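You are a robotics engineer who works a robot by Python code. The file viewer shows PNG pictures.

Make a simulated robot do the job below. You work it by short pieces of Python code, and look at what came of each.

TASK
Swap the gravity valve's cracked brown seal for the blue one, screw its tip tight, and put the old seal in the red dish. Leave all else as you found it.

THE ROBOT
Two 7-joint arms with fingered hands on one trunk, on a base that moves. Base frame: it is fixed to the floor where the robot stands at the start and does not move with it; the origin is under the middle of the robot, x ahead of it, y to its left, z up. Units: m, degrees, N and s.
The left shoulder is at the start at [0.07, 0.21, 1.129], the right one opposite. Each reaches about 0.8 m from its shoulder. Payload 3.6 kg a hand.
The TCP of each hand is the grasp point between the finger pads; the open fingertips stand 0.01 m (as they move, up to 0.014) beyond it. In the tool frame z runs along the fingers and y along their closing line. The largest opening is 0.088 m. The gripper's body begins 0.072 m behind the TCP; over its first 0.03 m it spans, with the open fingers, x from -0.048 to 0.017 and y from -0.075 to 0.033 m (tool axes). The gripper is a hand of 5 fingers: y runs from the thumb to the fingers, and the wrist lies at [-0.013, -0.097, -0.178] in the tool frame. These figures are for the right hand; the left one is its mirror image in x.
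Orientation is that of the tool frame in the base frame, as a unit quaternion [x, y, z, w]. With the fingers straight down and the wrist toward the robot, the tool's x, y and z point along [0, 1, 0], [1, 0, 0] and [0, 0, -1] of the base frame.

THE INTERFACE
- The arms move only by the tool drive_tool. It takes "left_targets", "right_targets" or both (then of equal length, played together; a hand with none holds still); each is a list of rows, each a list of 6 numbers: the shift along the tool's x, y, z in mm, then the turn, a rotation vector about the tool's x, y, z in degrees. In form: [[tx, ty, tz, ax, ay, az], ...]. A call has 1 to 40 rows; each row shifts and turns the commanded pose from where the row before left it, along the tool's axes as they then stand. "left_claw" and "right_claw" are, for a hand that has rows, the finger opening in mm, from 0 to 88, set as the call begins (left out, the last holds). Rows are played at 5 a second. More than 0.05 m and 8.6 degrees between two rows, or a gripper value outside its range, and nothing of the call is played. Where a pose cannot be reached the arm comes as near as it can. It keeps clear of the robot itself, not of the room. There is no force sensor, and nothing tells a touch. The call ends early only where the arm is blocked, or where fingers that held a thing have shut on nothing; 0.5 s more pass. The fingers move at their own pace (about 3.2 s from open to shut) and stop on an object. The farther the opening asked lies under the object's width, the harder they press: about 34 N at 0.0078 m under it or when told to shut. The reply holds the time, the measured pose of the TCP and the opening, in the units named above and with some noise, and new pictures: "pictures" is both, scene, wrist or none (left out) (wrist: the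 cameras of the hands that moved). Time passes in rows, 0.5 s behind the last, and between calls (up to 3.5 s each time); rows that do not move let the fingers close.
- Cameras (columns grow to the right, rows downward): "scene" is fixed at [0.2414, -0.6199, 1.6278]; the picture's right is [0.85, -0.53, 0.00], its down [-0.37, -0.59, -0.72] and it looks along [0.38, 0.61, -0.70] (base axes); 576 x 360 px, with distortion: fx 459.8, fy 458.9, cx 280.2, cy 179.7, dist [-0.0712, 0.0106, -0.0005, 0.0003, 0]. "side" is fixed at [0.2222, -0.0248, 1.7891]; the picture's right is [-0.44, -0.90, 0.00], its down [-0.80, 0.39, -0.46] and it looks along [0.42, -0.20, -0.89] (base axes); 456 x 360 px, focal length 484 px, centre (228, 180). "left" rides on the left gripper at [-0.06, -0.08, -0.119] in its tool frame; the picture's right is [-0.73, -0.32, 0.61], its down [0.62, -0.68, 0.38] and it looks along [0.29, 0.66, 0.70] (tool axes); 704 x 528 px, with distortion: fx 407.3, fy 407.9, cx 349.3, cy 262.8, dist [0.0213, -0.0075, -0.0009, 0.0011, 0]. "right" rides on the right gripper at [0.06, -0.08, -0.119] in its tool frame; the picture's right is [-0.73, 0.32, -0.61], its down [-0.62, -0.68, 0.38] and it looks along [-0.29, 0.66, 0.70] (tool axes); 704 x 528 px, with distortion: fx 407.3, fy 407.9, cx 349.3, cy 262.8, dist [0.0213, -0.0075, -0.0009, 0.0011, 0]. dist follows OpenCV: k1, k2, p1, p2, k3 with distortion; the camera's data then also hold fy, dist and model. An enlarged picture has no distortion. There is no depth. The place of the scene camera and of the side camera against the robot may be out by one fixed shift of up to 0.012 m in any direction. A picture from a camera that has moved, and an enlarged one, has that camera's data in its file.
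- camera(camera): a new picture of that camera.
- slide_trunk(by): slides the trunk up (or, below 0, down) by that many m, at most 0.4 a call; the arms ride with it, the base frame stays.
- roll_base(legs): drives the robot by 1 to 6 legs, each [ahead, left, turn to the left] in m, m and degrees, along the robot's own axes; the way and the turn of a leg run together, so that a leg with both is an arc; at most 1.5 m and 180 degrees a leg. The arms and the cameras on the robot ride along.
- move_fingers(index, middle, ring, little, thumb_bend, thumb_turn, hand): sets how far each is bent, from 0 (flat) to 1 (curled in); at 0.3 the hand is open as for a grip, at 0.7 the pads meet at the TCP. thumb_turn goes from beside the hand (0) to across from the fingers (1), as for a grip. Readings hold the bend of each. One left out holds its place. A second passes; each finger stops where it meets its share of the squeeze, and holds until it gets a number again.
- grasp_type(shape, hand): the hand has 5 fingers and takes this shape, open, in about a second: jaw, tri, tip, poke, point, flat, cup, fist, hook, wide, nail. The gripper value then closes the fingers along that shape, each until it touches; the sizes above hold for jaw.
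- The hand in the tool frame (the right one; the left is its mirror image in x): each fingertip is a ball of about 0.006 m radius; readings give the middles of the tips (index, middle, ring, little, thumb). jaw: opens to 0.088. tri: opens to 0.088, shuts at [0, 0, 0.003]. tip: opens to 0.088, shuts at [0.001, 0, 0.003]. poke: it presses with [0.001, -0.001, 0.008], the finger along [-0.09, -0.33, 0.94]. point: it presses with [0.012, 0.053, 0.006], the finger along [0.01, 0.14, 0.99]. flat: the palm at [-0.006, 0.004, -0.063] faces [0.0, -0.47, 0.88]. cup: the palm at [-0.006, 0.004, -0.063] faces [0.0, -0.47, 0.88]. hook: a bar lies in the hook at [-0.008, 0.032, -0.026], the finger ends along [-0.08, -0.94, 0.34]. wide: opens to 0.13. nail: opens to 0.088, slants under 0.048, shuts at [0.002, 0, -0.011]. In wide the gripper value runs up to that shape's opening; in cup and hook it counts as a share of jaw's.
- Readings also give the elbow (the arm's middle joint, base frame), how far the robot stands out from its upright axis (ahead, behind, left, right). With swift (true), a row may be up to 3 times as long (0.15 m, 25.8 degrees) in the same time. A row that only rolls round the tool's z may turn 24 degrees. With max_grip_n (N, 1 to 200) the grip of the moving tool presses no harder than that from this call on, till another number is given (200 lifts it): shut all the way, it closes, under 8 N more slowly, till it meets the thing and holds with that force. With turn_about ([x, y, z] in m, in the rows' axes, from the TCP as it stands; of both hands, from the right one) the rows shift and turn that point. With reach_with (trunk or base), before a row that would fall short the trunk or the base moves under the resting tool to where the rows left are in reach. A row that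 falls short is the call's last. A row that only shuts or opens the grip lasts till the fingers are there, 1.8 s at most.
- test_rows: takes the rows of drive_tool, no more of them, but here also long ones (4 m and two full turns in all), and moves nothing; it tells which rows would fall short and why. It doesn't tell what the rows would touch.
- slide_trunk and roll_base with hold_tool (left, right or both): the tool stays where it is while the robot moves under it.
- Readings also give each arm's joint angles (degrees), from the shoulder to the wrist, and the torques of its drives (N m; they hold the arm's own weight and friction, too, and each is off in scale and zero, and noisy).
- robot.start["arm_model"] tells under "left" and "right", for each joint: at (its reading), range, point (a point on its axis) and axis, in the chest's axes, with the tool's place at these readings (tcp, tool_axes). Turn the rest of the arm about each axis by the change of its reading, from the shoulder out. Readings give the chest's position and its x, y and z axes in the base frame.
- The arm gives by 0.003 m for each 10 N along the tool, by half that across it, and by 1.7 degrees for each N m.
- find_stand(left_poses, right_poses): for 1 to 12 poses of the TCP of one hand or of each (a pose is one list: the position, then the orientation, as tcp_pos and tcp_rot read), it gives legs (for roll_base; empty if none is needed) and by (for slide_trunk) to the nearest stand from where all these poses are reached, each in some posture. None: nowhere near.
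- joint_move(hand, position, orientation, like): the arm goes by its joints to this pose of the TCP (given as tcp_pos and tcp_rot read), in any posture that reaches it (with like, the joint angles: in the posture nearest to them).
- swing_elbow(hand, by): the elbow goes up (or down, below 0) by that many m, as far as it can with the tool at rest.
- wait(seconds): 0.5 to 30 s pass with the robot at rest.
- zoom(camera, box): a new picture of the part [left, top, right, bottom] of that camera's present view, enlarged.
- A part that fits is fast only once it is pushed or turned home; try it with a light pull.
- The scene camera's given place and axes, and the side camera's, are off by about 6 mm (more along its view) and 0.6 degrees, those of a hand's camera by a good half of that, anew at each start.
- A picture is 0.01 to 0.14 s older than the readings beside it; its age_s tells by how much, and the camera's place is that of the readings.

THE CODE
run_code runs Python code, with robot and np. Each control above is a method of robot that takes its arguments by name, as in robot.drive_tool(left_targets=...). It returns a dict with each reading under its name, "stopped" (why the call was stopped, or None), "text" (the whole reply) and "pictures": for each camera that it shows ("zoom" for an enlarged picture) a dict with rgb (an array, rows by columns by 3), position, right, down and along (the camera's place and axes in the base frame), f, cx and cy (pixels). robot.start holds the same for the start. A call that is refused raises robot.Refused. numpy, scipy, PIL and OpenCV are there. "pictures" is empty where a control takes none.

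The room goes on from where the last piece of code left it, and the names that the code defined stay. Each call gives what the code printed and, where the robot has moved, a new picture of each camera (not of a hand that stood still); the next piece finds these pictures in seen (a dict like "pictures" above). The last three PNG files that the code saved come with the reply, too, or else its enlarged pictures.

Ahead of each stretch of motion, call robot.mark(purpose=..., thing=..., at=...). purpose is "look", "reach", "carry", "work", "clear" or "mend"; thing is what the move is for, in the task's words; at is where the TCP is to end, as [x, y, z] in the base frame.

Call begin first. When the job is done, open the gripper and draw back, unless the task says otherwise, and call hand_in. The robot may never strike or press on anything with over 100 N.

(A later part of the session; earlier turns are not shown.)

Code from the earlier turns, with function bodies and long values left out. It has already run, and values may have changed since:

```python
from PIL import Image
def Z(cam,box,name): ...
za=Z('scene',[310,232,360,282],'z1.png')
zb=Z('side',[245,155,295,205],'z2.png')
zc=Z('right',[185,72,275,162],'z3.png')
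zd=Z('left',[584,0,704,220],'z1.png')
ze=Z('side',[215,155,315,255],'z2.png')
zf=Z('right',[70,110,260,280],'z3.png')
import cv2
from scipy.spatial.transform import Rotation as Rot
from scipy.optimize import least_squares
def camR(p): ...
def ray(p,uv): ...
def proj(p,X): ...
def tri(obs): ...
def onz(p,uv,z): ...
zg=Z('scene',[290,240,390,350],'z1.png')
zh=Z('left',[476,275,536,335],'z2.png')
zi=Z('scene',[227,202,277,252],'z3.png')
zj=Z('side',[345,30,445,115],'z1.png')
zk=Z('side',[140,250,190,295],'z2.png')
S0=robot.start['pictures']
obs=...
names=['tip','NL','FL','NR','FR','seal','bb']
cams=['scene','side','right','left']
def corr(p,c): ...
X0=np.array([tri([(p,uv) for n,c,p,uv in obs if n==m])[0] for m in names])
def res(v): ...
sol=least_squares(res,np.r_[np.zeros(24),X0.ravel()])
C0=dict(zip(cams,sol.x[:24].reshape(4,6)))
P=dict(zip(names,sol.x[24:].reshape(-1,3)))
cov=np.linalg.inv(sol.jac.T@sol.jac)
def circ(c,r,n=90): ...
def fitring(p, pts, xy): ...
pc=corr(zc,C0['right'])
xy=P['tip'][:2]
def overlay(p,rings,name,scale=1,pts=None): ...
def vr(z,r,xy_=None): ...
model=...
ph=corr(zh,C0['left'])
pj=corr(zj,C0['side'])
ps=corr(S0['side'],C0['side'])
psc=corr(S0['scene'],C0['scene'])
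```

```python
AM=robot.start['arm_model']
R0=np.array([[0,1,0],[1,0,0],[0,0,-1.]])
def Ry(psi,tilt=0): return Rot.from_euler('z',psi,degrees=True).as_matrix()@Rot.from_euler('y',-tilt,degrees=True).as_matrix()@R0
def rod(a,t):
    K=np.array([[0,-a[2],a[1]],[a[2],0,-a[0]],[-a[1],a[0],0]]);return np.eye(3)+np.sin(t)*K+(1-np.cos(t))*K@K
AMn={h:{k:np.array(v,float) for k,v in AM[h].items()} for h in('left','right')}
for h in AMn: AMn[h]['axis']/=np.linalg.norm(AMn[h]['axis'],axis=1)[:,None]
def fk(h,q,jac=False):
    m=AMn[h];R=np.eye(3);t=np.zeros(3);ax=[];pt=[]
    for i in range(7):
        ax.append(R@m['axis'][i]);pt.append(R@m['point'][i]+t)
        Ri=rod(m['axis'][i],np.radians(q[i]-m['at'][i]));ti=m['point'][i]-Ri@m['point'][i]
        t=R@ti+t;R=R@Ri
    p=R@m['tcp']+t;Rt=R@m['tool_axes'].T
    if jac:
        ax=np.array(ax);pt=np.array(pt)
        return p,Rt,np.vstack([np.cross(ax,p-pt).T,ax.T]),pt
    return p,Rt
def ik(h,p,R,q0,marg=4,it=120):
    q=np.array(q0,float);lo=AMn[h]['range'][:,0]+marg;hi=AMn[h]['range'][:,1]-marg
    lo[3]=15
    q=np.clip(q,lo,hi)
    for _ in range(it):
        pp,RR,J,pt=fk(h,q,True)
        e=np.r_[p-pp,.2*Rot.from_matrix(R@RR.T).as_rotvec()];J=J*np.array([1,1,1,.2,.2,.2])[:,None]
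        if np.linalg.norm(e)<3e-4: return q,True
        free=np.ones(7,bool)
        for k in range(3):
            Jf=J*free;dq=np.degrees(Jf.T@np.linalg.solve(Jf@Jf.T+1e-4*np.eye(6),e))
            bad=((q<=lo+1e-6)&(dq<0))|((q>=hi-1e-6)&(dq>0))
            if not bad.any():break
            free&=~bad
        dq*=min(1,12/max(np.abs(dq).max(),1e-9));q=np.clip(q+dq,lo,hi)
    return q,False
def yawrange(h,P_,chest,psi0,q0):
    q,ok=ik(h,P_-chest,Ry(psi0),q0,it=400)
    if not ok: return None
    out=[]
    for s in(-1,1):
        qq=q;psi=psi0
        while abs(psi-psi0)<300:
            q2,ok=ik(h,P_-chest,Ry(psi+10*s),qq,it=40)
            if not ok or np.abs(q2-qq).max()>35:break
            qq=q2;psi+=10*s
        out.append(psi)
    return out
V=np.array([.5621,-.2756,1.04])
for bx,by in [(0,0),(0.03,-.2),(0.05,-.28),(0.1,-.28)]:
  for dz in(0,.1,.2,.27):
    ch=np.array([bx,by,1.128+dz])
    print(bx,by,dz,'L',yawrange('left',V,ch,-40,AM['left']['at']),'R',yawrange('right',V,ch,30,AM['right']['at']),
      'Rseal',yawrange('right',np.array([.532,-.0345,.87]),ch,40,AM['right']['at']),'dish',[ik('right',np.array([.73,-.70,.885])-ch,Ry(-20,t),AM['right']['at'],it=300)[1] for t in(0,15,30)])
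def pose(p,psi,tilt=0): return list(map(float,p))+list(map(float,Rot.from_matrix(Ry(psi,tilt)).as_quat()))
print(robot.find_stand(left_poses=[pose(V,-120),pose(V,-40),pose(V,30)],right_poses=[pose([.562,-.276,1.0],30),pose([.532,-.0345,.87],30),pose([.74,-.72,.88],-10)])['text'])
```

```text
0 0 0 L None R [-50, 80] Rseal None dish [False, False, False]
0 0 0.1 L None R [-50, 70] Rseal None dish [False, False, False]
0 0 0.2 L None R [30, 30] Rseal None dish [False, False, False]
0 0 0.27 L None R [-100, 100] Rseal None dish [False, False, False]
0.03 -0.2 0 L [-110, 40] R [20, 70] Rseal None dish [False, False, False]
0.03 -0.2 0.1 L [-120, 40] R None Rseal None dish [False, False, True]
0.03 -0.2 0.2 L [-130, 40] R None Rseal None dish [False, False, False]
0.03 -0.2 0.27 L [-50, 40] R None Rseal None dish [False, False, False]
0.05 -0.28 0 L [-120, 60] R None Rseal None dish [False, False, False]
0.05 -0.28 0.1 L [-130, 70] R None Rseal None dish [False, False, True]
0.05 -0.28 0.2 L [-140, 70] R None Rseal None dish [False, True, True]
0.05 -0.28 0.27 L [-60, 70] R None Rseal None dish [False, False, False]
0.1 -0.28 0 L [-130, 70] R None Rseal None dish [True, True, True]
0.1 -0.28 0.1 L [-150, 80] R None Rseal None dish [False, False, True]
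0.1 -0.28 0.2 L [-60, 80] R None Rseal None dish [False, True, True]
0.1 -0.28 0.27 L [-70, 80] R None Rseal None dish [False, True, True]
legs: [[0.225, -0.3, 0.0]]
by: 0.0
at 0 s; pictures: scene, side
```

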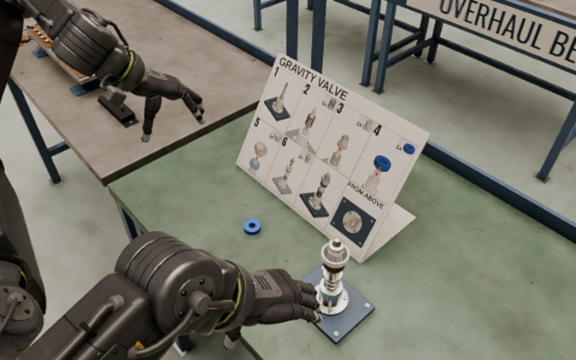

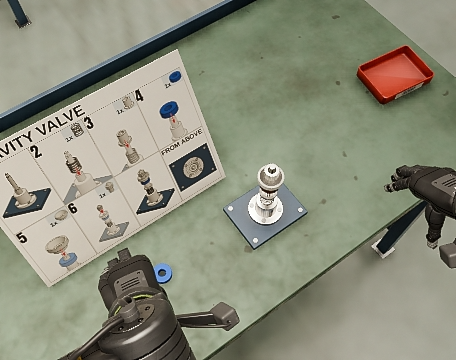

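```python
rng=np.random.default_rng(0)
def iks(h,p,R,n=14):
    out=[]
    for i in range(n):
        q0=rng.uniform(AMn[h]['range'][:,0],AMn[h]['range'][:,1])
        q,ok=ik(h,p,R,q0,it=150)
        if ok: out.append(q)
    return out
for h in('left','right'): print(fk(h,AM[h]['at']))
ch=np.array([.12,-.25,1.228])
for nm,h,p,psi in [('valve','right',[.562,-.276,1.0],20),('seal','right',[.532,-.0345,.87],40),('dish','right',[.74,-.72,.885],-20),('valveL','left',V,-40)]:
    print(nm)
    for q in iks(h,np.array(p)-ch,Ry(psi),20): print('  ',np.round(q),fk(h,q,True)[3][3]+ch)
```

```text
(array([ 0.4076, -0.0043,  0.046 ]), array([[-0.0011,  1.    ,  0.0021],
       [ 1.    ,  0.0011, -0.0016],
       [-0.0016,  0.0021, -1.    ]]))
(array([ 0.3633, -0.3873,  0.0214]), array([[ 0.    ,  1.    ,  0.0021],
       [ 1.    ,  0.    , -0.0016],
       [-0.0016,  0.0021, -1.    ]]))
valve
   [  83.   35.  -93.  126. -135.   77. -104.] [ 0.4534 -0.6124  1.195 ]
   [  95.   34. -106.  126. -132.   69.  -96.] [ 0.4589 -0.6052  1.2464]
   [ 130.   11. -143.  126.   46.  -38.  118.] [ 0.4365 -0.4993  1.4067]
   [ 84.  35. -94. 126.  46. -76.  77.] [ 0.4542 -0.6121  1.2   ]
   [ 130.   11. -143.  126.   46.  -38.  119.] [ 0.4359 -0.4977  1.4078]
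   [ 112.   27. -123.  126. -130.   57.  -84.] [ 0.4582 -0.5768  1.3192]
seal
   [  48.   -7.  -81.   84. -160.   71. -133.] [ 0.4158 -0.3943  1.0308]
   [ 20. -19. -51.  84.  -4. -75.  15.] [ 0.3043 -0.3377  0.9699]
   [  93.  -19. -129.   84. -131.   42.  -85.] [ 0.4715 -0.3373  1.2277]
dish
   [ 84.  -1. 115.  63. 120.  41. 115.] [ 0.4926 -0.48    1.1844]
   [  97.   49. -143.   63.  -96.   21. -128.] [ 0.406  -0.6769  1.231 ]
   [ 71.  -4.  91.  63. 135.  53. 127.] [ 0.479  -0.4658  1.1263]
   [  97.   49. -143.   63.   84.  -21.   52.] [ 0.406  -0.6769  1.231 ]
   [  96.   49. -141.   63.   83.  -21.   52.] [ 0.4048 -0.6781  1.2294]
   [ 97.   9. 143.  63. 102.  25. 104.] [ 0.4888 -0.5261  1.2409]
   [  97.   48. -143.   63.  -96.   20. -128.] [ 0.4061 -0.6768  1.2314]
   [ 36.  33.  -3.  63.  23. -64.   8.] [ 0.3633 -0.6229  1.0351]
   [ 42.  11.  34.  62.  -5. -68. -17.] [ 0.4059 -0.5341  1.0236]
   [  96.   49. -142.   63.   84.  -21.   52.] [ 0.4055 -0.6775  1.2303]
   [ 67.  -4.  85.  63. 139.  55. 131.] [ 0.4737 -0.4663  1.1124]
valveL
   [ 76.  28. -77. 120.  54. -77.  50.] [0.4647 0.0826 1.1656]
   [ 128.   14. -132.  120. -118.   30.  -96.] [0.4375 0.0176 1.4004]
   [ 112.   25. -115.  120.   63.  -48.   70.] [0.4617 0.0672 1.3233]
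   [ 115.   23. -118.  120.   63.  -45.   72.] [0.4581 0.0597 1.34  ]
   [ 77.  29. -78. 120.  54. -76.  51.] [0.4653 0.0834 1.1694]
   [ 76.  28. -77. 120.  54. -77.  50.] [0.4646 0.0825 1.1648]
   [ 105.   27. -108.  120. -118.   54. -114.] [0.4661 0.0773 1.2944]
   [ 124.   18. -128.  120. -117.   35. -100.] [0.4455 0.0336 1.3817]
at 0 s; pictures: none, as the robot has not moved
```

```python
def local(p,R,b):
    Rb=Rot.from_euler('z',b[3],degrees=True).as_matrix()
    return Rb.T@(np.array(p)-np.array(b[:3])),Rb.T@R
def margin(h,q): 
    r=AMn[h]['range'];return np.min(np.minimum(q-r[:,0],r[:,1]-q))
seeds=[[40,30,-30,90,20,-50,10],[90,20,-100,100,60,-50,70],[20,10,-20,90,-20,-50,-40],[60,10,-60,80,-40,-40,60],[60,50,-60,80,90,-40,0]]
def best(h,p,psi,b):
    pl,Rl=local(p,Ry(psi),b);o=[]
    for s in seeds:
        for mg in(10,2):
            q,ok=ik(h,pl,Rl,s,marg=mg,it=60)
            if ok:o.append(round(margin(h,q)));break
        if o and max(o)>=10:break
    return max(o) if o else -1
for b in [(.10,-.27,1.28,10),(.10,-.27,1.35,10),(.12,-.27,1.33,5),(.12,-.27,1.39,5)]:
    print(b)
    print(' L',[(psi,best('left',V,psi,b)) for psi in range(-200,141,20)])
    print(' Rv',[(psi,best('right',[.562,-.276,1.0],psi,b)) for psi in range(0,91,30)],' Rs',[(psi,best('right',[.532,-.035,.868],psi,b)) for psi in range(0,91,30)],' Rd',[(psi,best('right',[.735,-.71,.873],psi,b)) for psi in (-50,-25,0)])
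```

```text
(0.1, -0.27, 1.28, 10)
 L [(-200, -1), (-180, -1), (-160, -1), (-140, 2), (-120, 10), (-100, 10), (-80, 10), (-60, 10), (-40, 11), (-20, 12), (0, 10), (20, 10), (40, 2), (60, 2), (80, -1), (100, -1), (120, -1), (140, -1)]
 Rv [(0, 11), (30, 10), (60, 10), (90, 10)]  Rs [(0, 3), (30, 10), (60, 19), (90, 22)]  Rd [(-50, 14), (-25, 27), (0, 37)]
(0.1, -0.27, 1.35, 10)
 L [(-200, -1), (-180, -1), (-160, -1), (-140, 10), (-120, 10), (-100, 10), (-80, 10), (-60, 10), (-40, 11), (-20, 12), (0, 11), (20, 10), (40, 2), (60, -1), (80, -1), (100, -1), (120, -1), (140, -1)]
 Rv [(0, 11), (30, 10), (60, 14), (90, 16)]  Rs [(0, 6), (30, 10), (60, 17), (90, 17)]  Rd [(-50, 29), (-25, 40), (0, 33)]
(0.12, -0.27, 1.33, 5)
 L [(-200, -1), (-180, -1), (-160, 6), (-140, 10), (-120, 10), (-100, 10), (-80, 10), (-60, 10), (-40, 10), (-20, 12), (0, 11), (20, 10), (40, 2), (60, 2), (80, -1), (100, -1), (120, -1), (140, -1)]
 Rv [(0, 11), (30, 10), (60, 10), (90, 12)]  Rs [(0, 2), (30, 10), (60, 14), (90, 14)]  Rd [(-50, 23), (-25, 34), (0, 43)]
(0.12, -0.27, 1.39, 5)
 L [(-200, -1), (-180, -1), (-160, 6), (-140, 10), (-120, 10), (-100, 10), (-80, 13), (-60, 11), (-40, 11), (-20, 10), (0, 11), (20, 11), (40, 2), (60, 2), (80, -1), (100, -1), (120, -1), (140, -1)]
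 Rv [(0, 10), (30, 10), (60, 18), (90, 19)]  Rs [(0, -1), (30, 8), (60, 10), (90, 7)]  Rd [(-50, 26), (-25, 31), (0, -1)]
at 0 s; pictures: none, as the robot has not moved
```

```python
robot.mark(purpose='reach',thing="gravity valve's tip",at=[0.515,-0.22,1.173])
r=robot.slide_trunk(by=0.21,hold_tool='both');print(r['text'])
if not r['stopped']:
    r=robot.roll_base(legs=[[0.088,-0.277,8]]);print(r['text'])
```

```text
time: 3.6
left_tcp_pos: [0.4118, -0.0078, 1.1729]
left_tcp_rot: [0.707, 0.707, 0.0, -0.001]
left_opening: 0.0877
left_shape: jaw
left_bend: [0.3, 0.3, 0.3, 0.3, 0.3, 0.97]
left_fingertips: [[-0.0047, 0.0496, 0.0013], [0.0089, 0.0487, 0.0039], [0.0231, 0.0507, 0.0004], [0.0355, 0.0483, -0.0162], [0.0012, -0.0496, 0.0013]]
left_joint angles: [125.4, 13.5, -117.8, 127.6, 70.7, -69.1, 118.0]
left_joint torques: [9.74, 0.79, 4.61, -1.92, -0.47, -0.19, 0.06]
left_elbow: [0.3277, 0.2591, 1.5008]
right_tcp_pos: [0.3676, -0.3889, 1.1472]
right_tcp_rot: [0.707, 0.707, 0.0, -0.002]
right_opening: 0.0876
right_shape: jaw
right_bend: [0.3, 0.3, 0.3, 0.3, 0.3, 0.97]
right_fingertips: [[0.0057, 0.0488, 0.0027], [-0.0096, 0.0494, 0.0032], [-0.0225, 0.05, -0.0001], [-0.0348, 0.0481, -0.0173], [-0.0004, -0.0499, 0.0008]]
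right_joint angles: [36.5, 116.2, -52.5, 136.7, 68.0, -35.5, 45.1]
right_joint torques: [1.67, 7.96, 4.75, -0.71, -0.16, 0.43, 0.04]
right_elbow: [0.0166, -0.4968, 1.4437]
trunk travel left (down, up): [-0.875, 0.065]
robot x, y, heading: [0.0037, 0.0015, 0.0]
stands out: [0.475, 0.267, 0.329, 0.569]
chest position: [0.0033, -0.0025, 1.3385]
chest axes: [[1.0, 0.0, -0.0018], [0.0, 1.0, 0.0014], [0.0018, -0.0014, 1.0]]
time: 6.3
left_tcp_pos: [0.5159, -0.2171, 1.1723]
left_tcp_rot: [0.655, 0.755, -0.001, -0.002]
left_opening: 0.0877
left_shape: jaw
left_bend: [0.3, 0.3, 0.3, 0.3, 0.3, 0.97]
left_fingertips: [[-0.0047, 0.0496, 0.0013], [0.0089, 0.0487, 0.0039], [0.0231, 0.0507, 0.0004], [0.0355, 0.0483, -0.0162], [0.0012, -0.0496, 0.0013]]
left_joint angles: [125.4, 13.4, -117.7, 127.6, 70.8, -69.2, 118.1]
left_joint torques: [10.83, 1.82, 4.6, -2.02, -0.5, -0.22, 0.06]
left_elbow: [0.3959, 0.0321, 1.5045]
right_tcp_pos: [0.5282, -0.6032, 1.1469]
right_tcp_rot: [0.655, 0.756, 0.0, -0.003]
right_opening: 0.0876
right_shape: jaw
right_bend: [0.3, 0.3, 0.3, 0.3, 0.3, 0.97]
right_fingertips: [[0.0057, 0.0488, 0.0027], [-0.0096, 0.0494, 0.0032], [-0.0225, 0.05, -0.0001], [-0.0348, 0.0481, -0.0173], [-0.0004, -0.0499, 0.0008]]
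right_joint angles: [36.5, 116.3, -52.4, 136.6, 68.4, -35.5, 44.8]
right_joint torques: [2.56, 8.85, 5.11, -0.42, -0.2, 0.37, 0.05]
right_elbow: [0.1939, -0.7564, 1.4418]
trunk travel left (down, up): [-0.874, 0.066]
robot x, y, heading: [0.1066, -0.2654, 8.2]
stands out: [0.476, 0.267, 0.327, 0.571]
chest position: [0.1104, -0.2706, 1.3384]
chest axes: [[0.9897, 0.1429, -0.0024], [-0.1429, 0.9897, 0.0027], [0.0028, -0.0023, 1.0]]
at 6 s; pictures: scene, right, left, side
```

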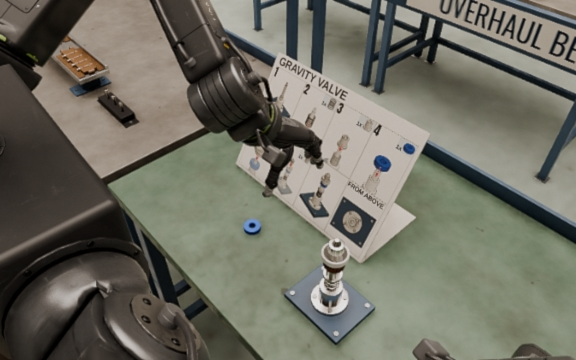

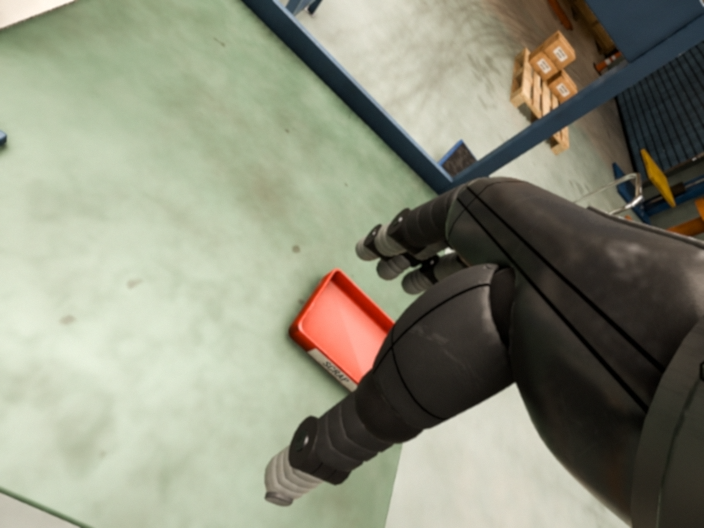

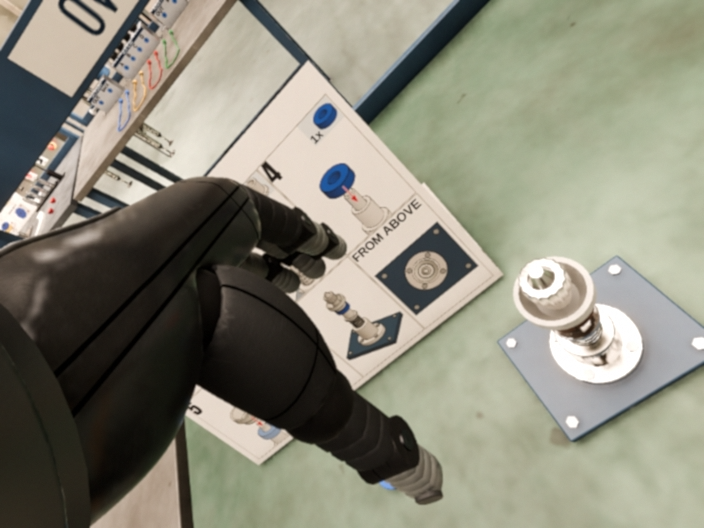

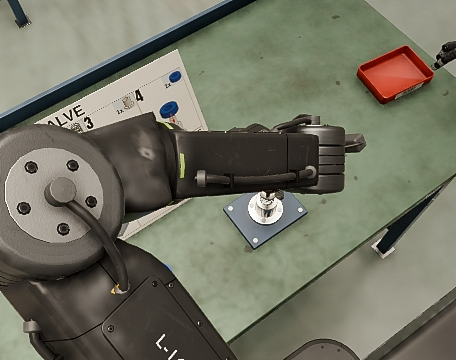

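```python
last=r
def mpose(r,h): return np.array(r[h+'_tcp_pos']),Rot.from_quat(r[h+'_tcp_rot']).as_matrix()
cmd={h:mpose(r,h) for h in('left','right')}
def yaw(R): return np.degrees(np.arctan2(R[1,1],R[0,1]))
def rows_for(start,poses):
    p,R=start;rows=[]
    for p2,R2 in poses:
        rows.append([float(v) for v in np.r_[R.T@(np.array(p2)-p)*1000,Rot.from_matrix(R.T@R2).as_rotvec(degrees=True)]]);p,R=np.array(p2),R2
    return rows
def seg(a,b,step=.03,ang=7,ease=True,n=None):
    p,R=a;p2,R2=b;p2=np.array(p2,float);rv=Rot.from_matrix(R.T@R2).as_rotvec()
    k=1.4 if ease else 1
    if n is None: n=max(1,int(np.ceil(k*max(np.linalg.norm(p2-p)/step,np.degrees(np.linalg.norm(rv))/ang))))
    t=np.arange(1,n+1)/n
    if ease:t=.3*t+.7*(3*t*t-2*t**3)
    return [(p+(p2-p)*s,R@Rot.from_rotvec(rv*s).as_matrix()) for s in t]
def ZR(cam,box,name):
    r=robot.zoom(camera=cam,box=[int(b) for b in box]);p=r['pictures']['zoom'];Image.fromarray(p['rgb']).save(name);return p,r
zm,rr=ZR('left',[500,245,610,345],'z1.png');print(rr['text'],rr.keys())
zn,rr=ZR('left',[480,240,704,450],'z2.png')
zo,rr=ZR('right',[270,250,420,400],'z3.png')
print(proj(corr(zm,C0['left']),P['tip']),proj(corr(zn,C0['left']),[P[k] for k in('NL','FL','NR','FR')]))
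ps_=[(V+[0,0,.04],Ry(-120)),(V,Ry(-120))]+[(V,Ry(a)) for a in range(-100,81,20)]
print(robot.test_rows(left_targets=rows_for(cmd['left'],ps_))['text'])
ps_=[(V+[0,0,.04],Ry(-100))]+[(V,Ry(a)) for a in range(-100,-221,-10)]
print(robot.test_rows(left_targets=rows_for(cmd['left'],ps_))['text'])
```

```text
5.28 times; it has an f, cx and cy of its own dict_keys(['stopped', 'text', '5.28 times; it has an f, cx and cy of its own', 'pictures'])
[[240.0925 156.2858]] [[359.0986 460.1898]
 [210.1386 262.862 ]
 [673.4696 264.4748]
 [465.3637  80.684 ]]
left hand would fall short: row 12 (row 12: the arm would meet the robot's body; short by 0.0 m and 8.0 degrees; no clear posture reaches the last pose from here; it does with the base -0.071 m ahead and -0.071 to the left; it does with the tool turned by [-15.0, 3.0, 0.0] degrees about the base axes; with reach_with the robot looks for a place from which the rows are in reach)
left fingertips at the last pose, as now bent (base frame): [[0.575, -0.226, 1.04], [0.561, -0.223, 1.039], [0.547, -0.221, 1.042], [0.534, -0.22, 1.058], [0.553, -0.323, 1.041]]
left hand would fall short: row 9, 10, 11, 12, 13, 14 (row 9: joint 5, 6 at its end (1 is at the shoulder); short by 0.002 m and 5.0 degrees; no clear posture reaches the last pose from here; it does with the base 0.071 m ahead and -0.071 to the left; it does with the tool turned by [-10.0, -12.0, 0.0] degrees about the base axes; with reach_with the robot looks for a place from which the rows are in reach)
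left fingertips at the last pose, as now bent (base frame): [[0.527, -0.239, 1.04], [0.517, -0.249, 1.039], [0.508, -0.259, 1.042], [0.501, -0.271, 1.058], [0.6, -0.306, 1.041]]
at 6 s; pictures: scene, side, z1.png, z2.png, z3.png
```

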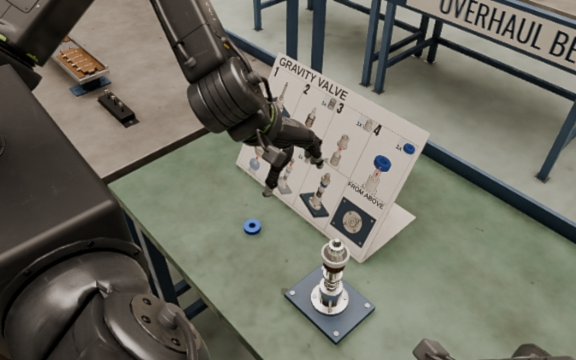

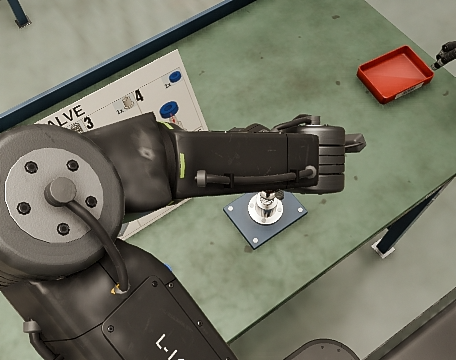

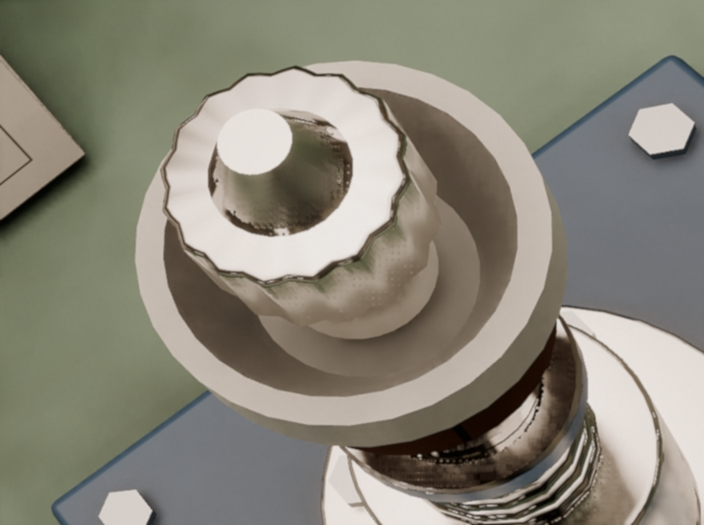

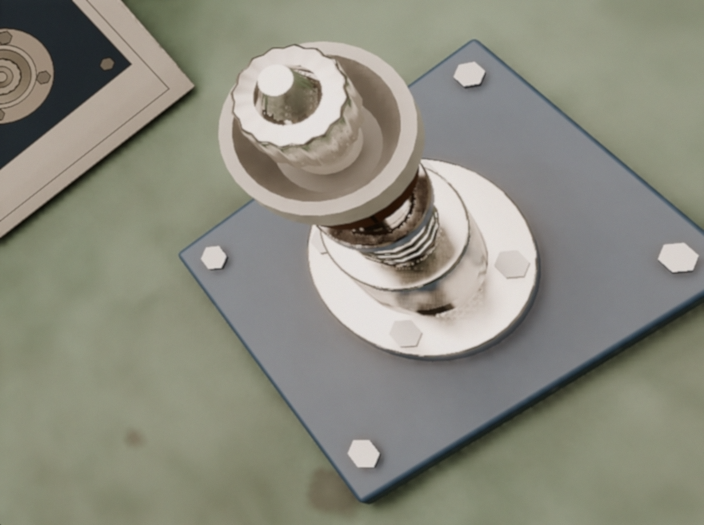

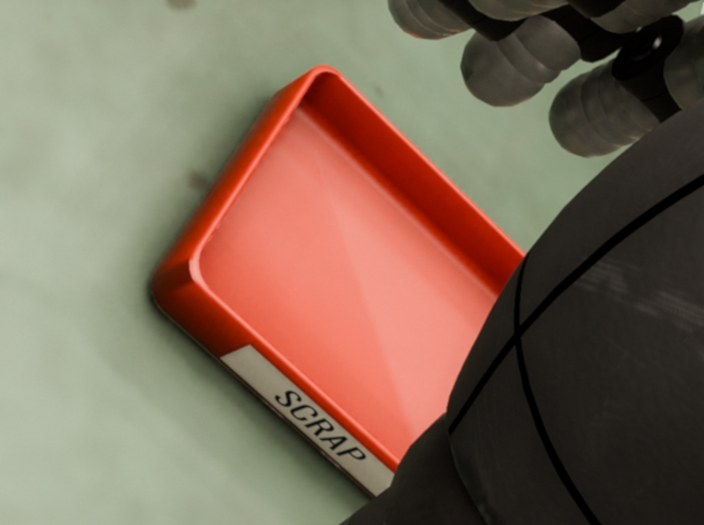

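```python
def brief(r,h):
    p,R=mpose(r,h)
    print('t',r['time'],'stopped',r['stopped'],h,p,'yaw %.1f'%yaw(R),'zax',R[:,2],'open',r[h+'_opening'],'err mm',np.round((p-cmd[h][0])*1000,1))
    print('   q',r[h+'_joint angles'],'tau',r[h+'_joint torques'],'chest',r['chest position'])
    print('   bend',r[h+'_bend'],'tips',r[h+'_fingertips'])
def drive(L=None,Rr=None,lc=None,rc=None,quiet=False,**kw):
    global last
    a={}
    if L is not None and Rr is not None:
        n=max(len(L),len(Rr));L=L+[L[-1]]*(n-len(L));Rr=Rr+[Rr[-1]]*(n-len(Rr))
    if L is not None:a['left_targets']=rows_for(cmd['left'],L)
    if Rr is not None:a['right_targets']=rows_for(cmd['right'],Rr)
    if lc is not None:a['left_claw']=lc
    if rc is not None:a['right_claw']=rc
    r=robot.drive_tool(**a,**kw);last=r
    for h,ps in(('left',L),('right',Rr)):
        if ps is not None:
            cmd[h]=(np.array(ps[-1][0],float),ps[-1][1])
            if not quiet or r['stopped']:brief(r,h)
    if r['stopped']:print(r['text'])
    return r
tgt=np.array([.5625,-.2765,1.075])
robot.mark(purpose='reach',thing="gravity valve's tip",at=[.5625,-.2765,1.040])
r=robot.grasp_type(shape='tri',hand='left');brief(r,'left')
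r=drive(L=seg(cmd['left'],(tgt,Ry(-140)),ang=8.3),lc=46)
print(r['text'])
```

```text
t 7.2 stopped None left [ 0.5149 -0.216   1.1729] yaw 8.1 zax [-0.0028 -0.0002 -1.    ] open 0.0862 err mm [-1.   1.1  0.6]
   q [125.5, 13.5, -117.7, 127.7, 70.8, -69.2, 118.1] tau [9.8, 1.13, 4.84, -2.23, -0.44, -0.15, 0.03] chest [0.1113, -0.2695, 1.3384]
   bend [0.31, 0.3, 0.92, 0.92, 0.3, 0.97] tips [[-0.0071, 0.0489, 0.0022], [0.007, 0.0504, 0.0026], [0.0198, -0.0056, -0.0419], [0.0316, -0.0083, -0.0474], [0.0012, -0.0496, 0.0013]]
t 13.5 stopped None left [ 0.5618 -0.2755  1.0763] yaw -139.8 zax [ 0.0008  0.0018 -1.    ] open 0.0446 err mm [-0.7  1.   1.3]
   q [86.8, 5.3, -101.4, 67.8, 129.4, -77.7, -93.6] tau [14.92, -0.14, 5.76, -0.14, 0.37, 0.02, 0.04] chest [0.11, -0.2706, 1.3389]
   bend [0.49, 0.49, 0.95, 0.96, 0.5, 1.0] tips [[-0.0066, 0.029, 0.0031], [0.0074, 0.0294, 0.0042], [0.0211, -0.0057, -0.0472], [0.0303, -0.0061, -0.0518], [-0.0001, -0.03, 0.0025]]
time: 13.5
left_tcp_pos: [0.5618, -0.2755, 1.0763]
left_tcp_rot: [0.907, -0.421, 0.0, -0.001]
left_opening: 0.0446
left_shape: tri
left_bend: [0.49, 0.49, 0.95, 0.96, 0.5, 1.0]
left_fingertips: [[-0.0066, 0.029, 0.0031], [0.0074, 0.0294, 0.0042], [0.0211, -0.0057, -0.0472], [0.0303, -0.0061, -0.0518], [-0.0001, -0.03, 0.0025]]
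left_joint angles: [86.8, 5.3, -101.4, 67.8, 129.4, -77.7, -93.6]
left_joint torques: [14.92, -0.14, 5.76, -0.14, 0.37, 0.02, 0.04]
left_elbow: [0.4517, -0.006, 1.316]
right_tcp_pos: [0.5276, -0.6018, 1.1483]
right_tcp_rot: [0.655, 0.756, 0.0, -0.002]
right_opening: 0.0876
right_shape: jaw
right_bend: [0.3, 0.3, 0.3, 0.3, 0.3, 0.97]
right_fingertips: [[0.0057, 0.0488, 0.0027], [-0.0096, 0.0494, 0.0032], [-0.0225, 0.05, -0.0001], [-0.0348, 0.0481, -0.0173], [-0.0004, -0.0499, 0.0008]]
right_joint angles: [36.6, 116.4, -52.5, 136.8, 68.2, -35.5, 45.0]
right_joint torques: [2.09, 8.29, 4.92, -0.61, -0.16, 0.4, 0.04]
right_elbow: [0.1967, -0.7545, 1.4412]
left joints allow a turn about the tool's z of: [10.0, -70.0]
trunk travel left (down, up): [-0.874, 0.066]
robot x, y, heading: [0.1066, -0.2653, 8.2]
stands out: [0.599, 0.267, 0.278, 0.569]
chest position: [0.11, -0.2706, 1.3389]
chest axes: [[0.9897, 0.143, -0.0022], [-0.143, 0.9897, 0.0016], [0.0024, -0.0013, 1.0]]
at 14 s; pictures: scene, left, side
```

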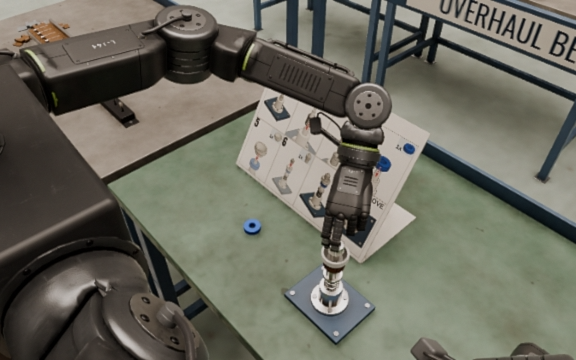

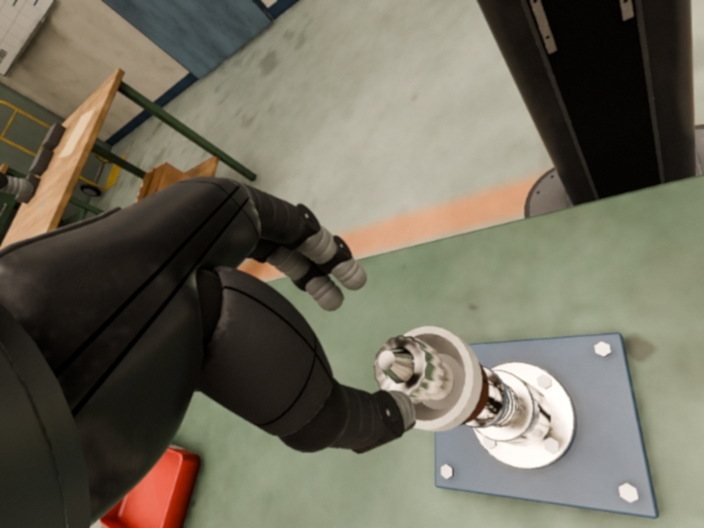

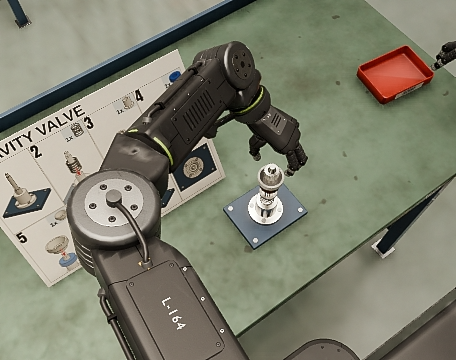

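```python
rL1=r
zp,_=ZR('left',[290,240,500,440],'z1.png')
zq,_=ZR('left',[420,320,670,528],'z2.png')
zr,_=ZR('scene',[305,215,365,280],'z3.png')
for z in(zp,zq,seen['left']):print(z['position'],z['along'],z['right'])
```

```text
[ 0.583  -0.1773  1.1966] [-0.3161 -0.6439 -0.6967] [-0.2245  0.7643 -0.6046]
[ 0.583  -0.1773  1.1966] [-0.3161 -0.6439 -0.6967] [-0.2245  0.7643 -0.6046]
[ 0.583  -0.1773  1.1966] [-0.3161 -0.6439 -0.6967] [-0.2245  0.7643 -0.6046]
at 14 s; pictures: z1.png, z2.png, z3.png
```

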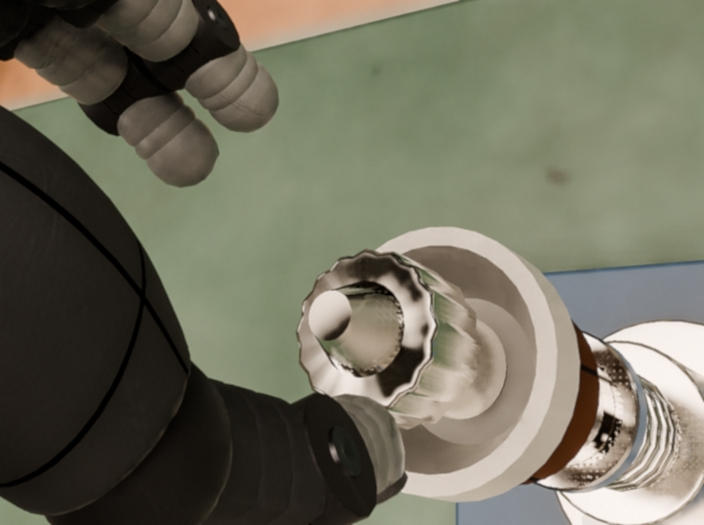

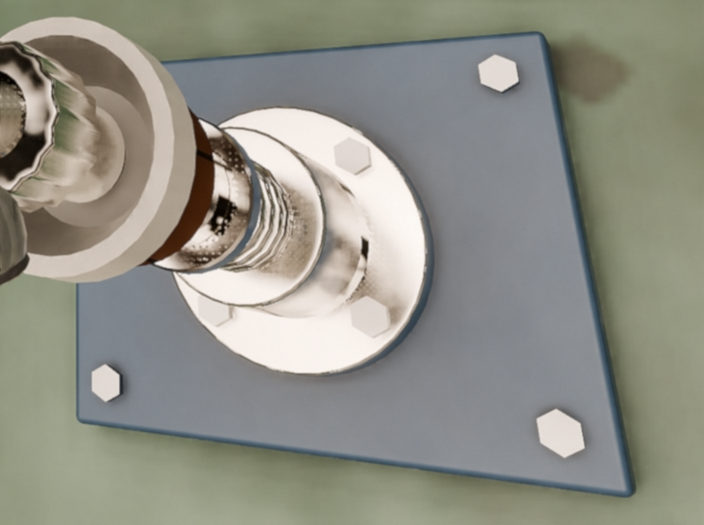

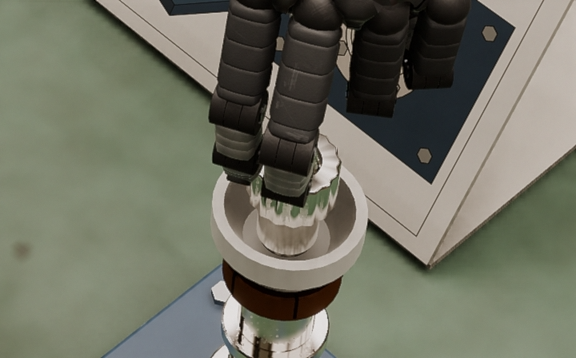

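```python
zs,_=ZR('side',[240,135,310,195],'z1.png')
zt,_=ZR('scene',[275,265,385,350],'z2.png')
for i in range(5):
    z=robot.camera(camera='left')['pictures']['left'];print(z['position'],z['along'],z['right'])
```

```text
[ 0.583  -0.1773  1.1966] [-0.3161 -0.6439 -0.6967] [-0.2245  0.7643 -0.6046]
[ 0.583  -0.1773  1.1966] [-0.3161 -0.6439 -0.6967] [-0.2245  0.7643 -0.6046]
[ 0.583  -0.1773  1.1966] [-0.3161 -0.6439 -0.6967] [-0.2245  0.7643 -0.6046]
[ 0.583  -0.1773  1.1966] [-0.3161 -0.6439 -0.6967] [-0.2245  0.7643 -0.6046]
[ 0.583  -0.1773  1.1966] [-0.3161 -0.6439 -0.6967] [-0.2245  0.7643 -0.6046]
at 14 s; pictures: z1.png, z2.png
```

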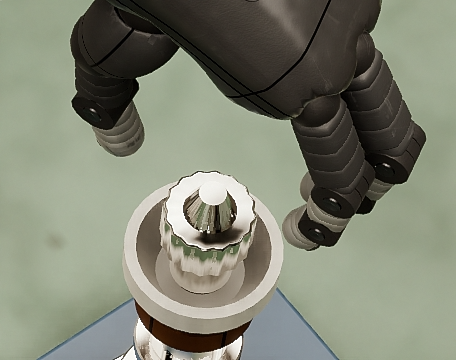

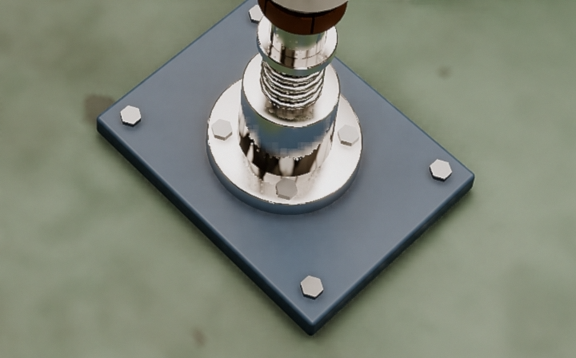

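```python
def corrh(p,c,w=None):
    # c: mount error in camera axes; w: pose error of this view in base axes (about a point 0.155 m ahead)
    q=dict(p);Rc=camR(p).T
    pos=np.array(p['position'])+Rc@c[:3];Rn=Rc@Rot.from_rotvec(c[3:]).as_matrix()
    if w is not None:
        piv=np.array(p['position'])+.155*np.array(p['along']);W=Rot.from_rotvec(w[3:]).as_matrix()
        pos=piv+W@(pos-piv)+w[:3];Rn=W@Rn
    q['position']=pos;q['right'],q['down'],q['along']=Rn.T
    return q
OB=[(n,c,(c+'0' if c in('left','right') else None),p,uv) for n,c,p,uv in obs]
OB+=[('tip','left','left1',zm,(254,141)),('FR','left','left1',zm,(662,128)),('NL','left','left1',zn,(364,453)),('FL','left','left1',zn,(213.5,257)),('NR','left','left1',zn,(678,257)),('bb','left','left1',zn,(107,64)),
('tip','left','left2',zp,(329.5,314.5)),('NL','left','left2',zq,(498,73)),('FL','left','left2',zq,(560.5,433)),('FR','left','left2',zq,(105.5,382.5)),
('NL','scene',None,zt,(131,115)),('NR','scene',None,zt,(311.5,286)),('FR','scene',None,zt,(441,169))]
def tipw(r,h,i):
    p,R=mpose(r,h);return p+R@np.array(r[h+'_fingertips'][i])
FT=[('left',None,zp,(242,95),tipw(rL1,'left',0)),('left',None,zp,(182,151),tipw(rL1,'left',1)),
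    ('side','left2',zs,(123,136),tipw(rL1,'left',4)),('side','left2',zs,(303,228),tipw(rL1,'left',0))]
def BA():
    global C,W,P
    views=sorted({o[2] for o in OB if o[2]});nms=list(dict.fromkeys(names+[o[0] for o in OB]))
    def unpack(v):
        return dict(zip(cams,v[:24].reshape(4,6))),dict(zip(views,v[24:24+6*len(views)].reshape(-1,6))),dict(zip(nms,v[24+6*len(views):].reshape(-1,3)))
    def res(v):
        C,W,X=unpack(v);r=[]
        for n,c,vw,p,uv in OB: r+=list((proj(corrh(p,C[c],W.get(vw)),X[n])[0]-uv)/1.0)
        for c,vw,p,uv,T in FT:
            T2=T+(W[vw][:3] if vw else 0);s=.0006*p['f']/np.linalg.norm(T-p['position'])
            r+=list((proj(corrh(p,C[c]),T2)[0]-uv)/s)
        for i,c in enumerate(cams):
            s=1 if i<2 else .55
            r+=list(C[c][:3]/(.005*s))+list(C[c][3:]/np.radians(.5*s))
        for vw in views:
            r+=list(W[vw][:3]/(.002 if vw.endswith('t0') else .0008))+list(W[vw][3:]/np.radians(.15))
        B=np.array([X[k] for k in('NL','FL','NR','FR')])
        r+=list((B[:,2]-B[:,2].mean())/.0001)+list((B[:,:2].mean(0)-X['tip'][:2])/.0002)
        if 'stem' in X: r+=list((X['stem'][:2]-X['tip'][:2])/.0002)
        return np.array(r)
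    s=least_squares(res,np.r_[np.zeros(24+6*len(views)),np.concatenate([P[n] for n in nms])],x_scale=.001)
    C,W,P=unpack(s.x);print('cost',s.cost)
    for d in(C,W):
        for k in d:print(k,np.round(d[k][:3]*1000,1),np.round(np.degrees(d[k][3:]),2))
    print(P);print('ft res',np.round(s.fun[2*len(OB):2*len(OB)+2*len(FT)],1))
    print('sd tip',np.sqrt(np.diag(np.linalg.inv(s.jac.T@s.jac)))[24+6*len(views):][:3])
BA()
p,R=mpose(rL1,'left');print('tip in tool',R.T@(P['tip']-p-W['left2'][:3]),'world rel',P['tip']-p-W['left2'][:3])
```

```text
cost 19.493262982867336
scene [  1.4  -2.6 -15.7] [ 0.64 -0.18  0.16]
side [ 0.2 -6.4  3.7] [-0.07 -0.02 -0.17]
right [-1.3 -0.8 -0.3] [ 0.16  0.06 -0.08]
left [-2.1  0.5 -1.3] [-0.22  0.17  0.14]
left0 [ 1.1 -1.7  0.4] [-0.05  0.01  0.  ]
left1 [ 0.7 -0.6 -0.2] [ 0.02  0.03 -0.02]
left2 [-0.9  1.1 -0.2] [ 0.01 -0.06 -0.01]
right0 [-0.   0.8 -0.2] [-0.02 -0.04  0.03]
{'tip': array([ 0.564 , -0.2757,  1.0547]), 'NL': array([ 0.5121, -0.2264,  0.8768]), 'FL': array([ 0.5963, -0.2117,  0.8769]), 'NR': array([ 0.5319, -0.3398,  0.8769]), 'FR': array([ 0.616 , -0.3252,  0.8769]), 'seal': array([ 0.5328, -0.0332,  0.8722]), 'bb': array([ 0.686 , -0.2132,  0.8978])}
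ft res [-0.3  1.3  0.3  0.2 -0.8 -1.3  1.7 -0.3]
sd tip [0.0006 0.0006 0.001 ]
tip in tool [ 0.0031 -0.0015  0.0215] world rel [ 0.0032 -0.0013 -0.0215]
at 14 s; pictures: none, as the robot has not moved
```

```python
GL=np.array([.5654,-.2777,1.0385])
robot.mark(purpose='reach',thing="gravity valve's tip",at=GL.tolist())
mid=(GL+[0,0,.024],Ry(-140))
r=drive(L=seg(cmd['left'],mid,n=2,ease=False)+seg(mid,(GL,Ry(-140)),n=3,ease=False))
zu0,_=ZR('left',[290,240,470,420],'z1.png');rL2=r
r=drive(L=[cmd['left']]*2,lc=16);rL3=r
zu,_=ZR('left',[290,240,470,420],'z2.png')
zv,_=ZR('side',[240,145,305,205],'z3.png')
```

```text
t 15.1 stopped None left [ 0.5652 -0.2757  1.0395] yaw -139.8 zax [ 0.0008  0.0018 -1.    ] open 0.0446 err mm [-0.2  2.   1. ]
   q [82.5, 3.4, -102.0, 63.3, 126.9, -76.9, -96.6] tau [13.96, -0.49, 5.36, -0.03, 0.32, 0.0, 0.07] chest [0.11, -0.2707, 1.3389]
   bend [0.49, 0.49, 0.95, 0.96, 0.5, 1.0] tips [[-0.0066, 0.029, 0.0031], [0.0074, 0.0294, 0.0042], [0.0211, -0.0057, -0.0472], [0.0303, -0.0061, -0.0518], [-0.0001, -0.03, 0.0025]]
t 16.8 stopped None left [ 0.5645 -0.2744  1.0385] yaw -139.8 zax [ 0.0008  0.0018 -1.    ] open 0.0187 err mm [-0.9  3.3  0. ]
   q [82.5, 3.5, -102.0, 63.4, 126.9, -76.9, -96.6] tau [13.99, -1.03, 6.1, -0.05, 0.53, 0.09, 0.03] chest [0.1118, -0.2696, 1.3388]
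   bend [0.62, 0.61, 1.0, 1.0, 0.6, 1.0] tips [[-0.0086, 0.0148, 0.0033], [0.0082, 0.0165, 0.0032], [0.0209, -0.0059, -0.0532], [0.0306, -0.006, -0.0568], [-0.0014, -0.0159, 0.0019]]
at 17 s; pictures: scene, left, side, z1.png, z2.png, z3.png
```

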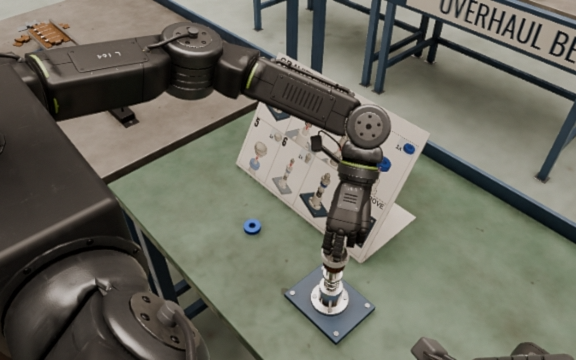

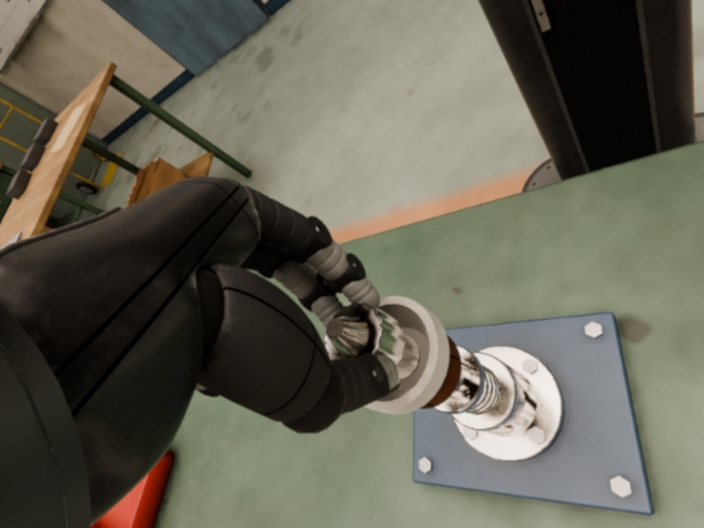

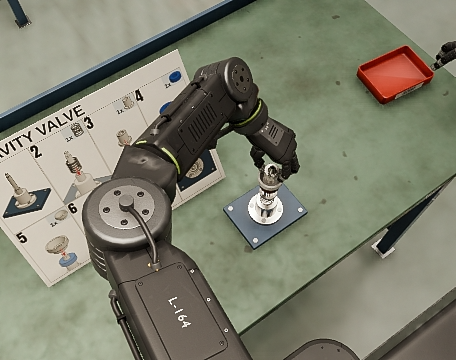

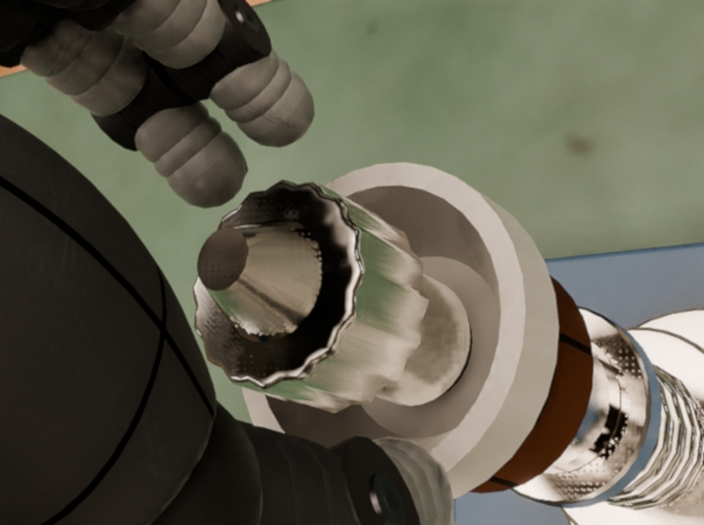

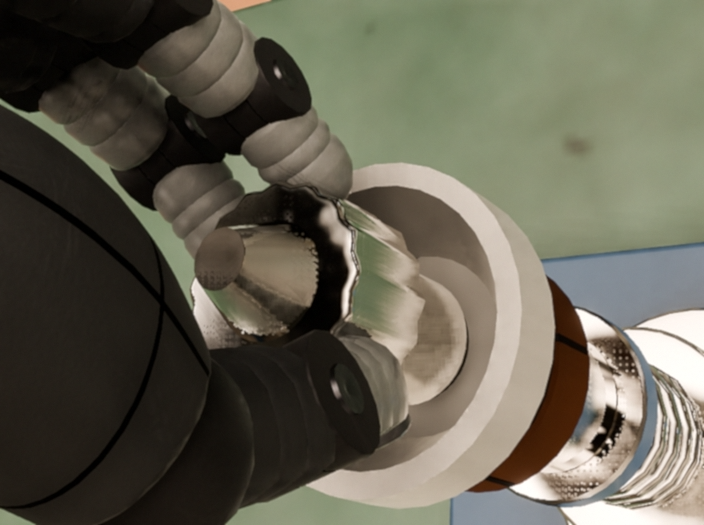

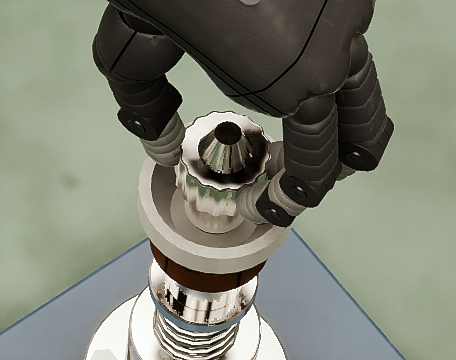

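```python
robot.mark(purpose='work',thing="gravity valve's tip",at=(GL+[0,0,.001]).tolist())
r=drive(L=seg(cmd['left'],(GL+[0,0,.001],Ry(40)),n=29));rL4=r
zw,_=ZR('left',[290,240,470,420],'z1.png')
zx,_=ZR('scene',[310,232,360,282],'z2.png')
zy,_=ZR('left',[400,290,680,528],'z3.png')
```

```text
t 23.3 stopped None left [ 0.5659 -0.2747  1.0406] yaw 40.2 zax [ 0.001  -0.0027 -1.    ] open 0.0178 err mm [0.5 3.  1.1]
   q [101.6, -10.4, -123.0, 94.4, 72.9, -81.4, 140.8] tau [12.49, 0.79, 5.61, -2.69, -0.68, -0.48, 0.1] chest [0.1125, -0.2703, 1.3389]
   bend [0.6, 0.62, 0.97, 0.98, 0.6, 1.0] tips [[-0.0083, 0.0163, 0.0035], [0.0074, 0.0152, 0.003], [0.0213, -0.0052, -0.049], [0.0307, -0.0067, -0.0533], [0.0049, -0.0184, 0.0013]]
at 23 s; pictures: scene, left, side, z1.png, z2.png, z3.png
```

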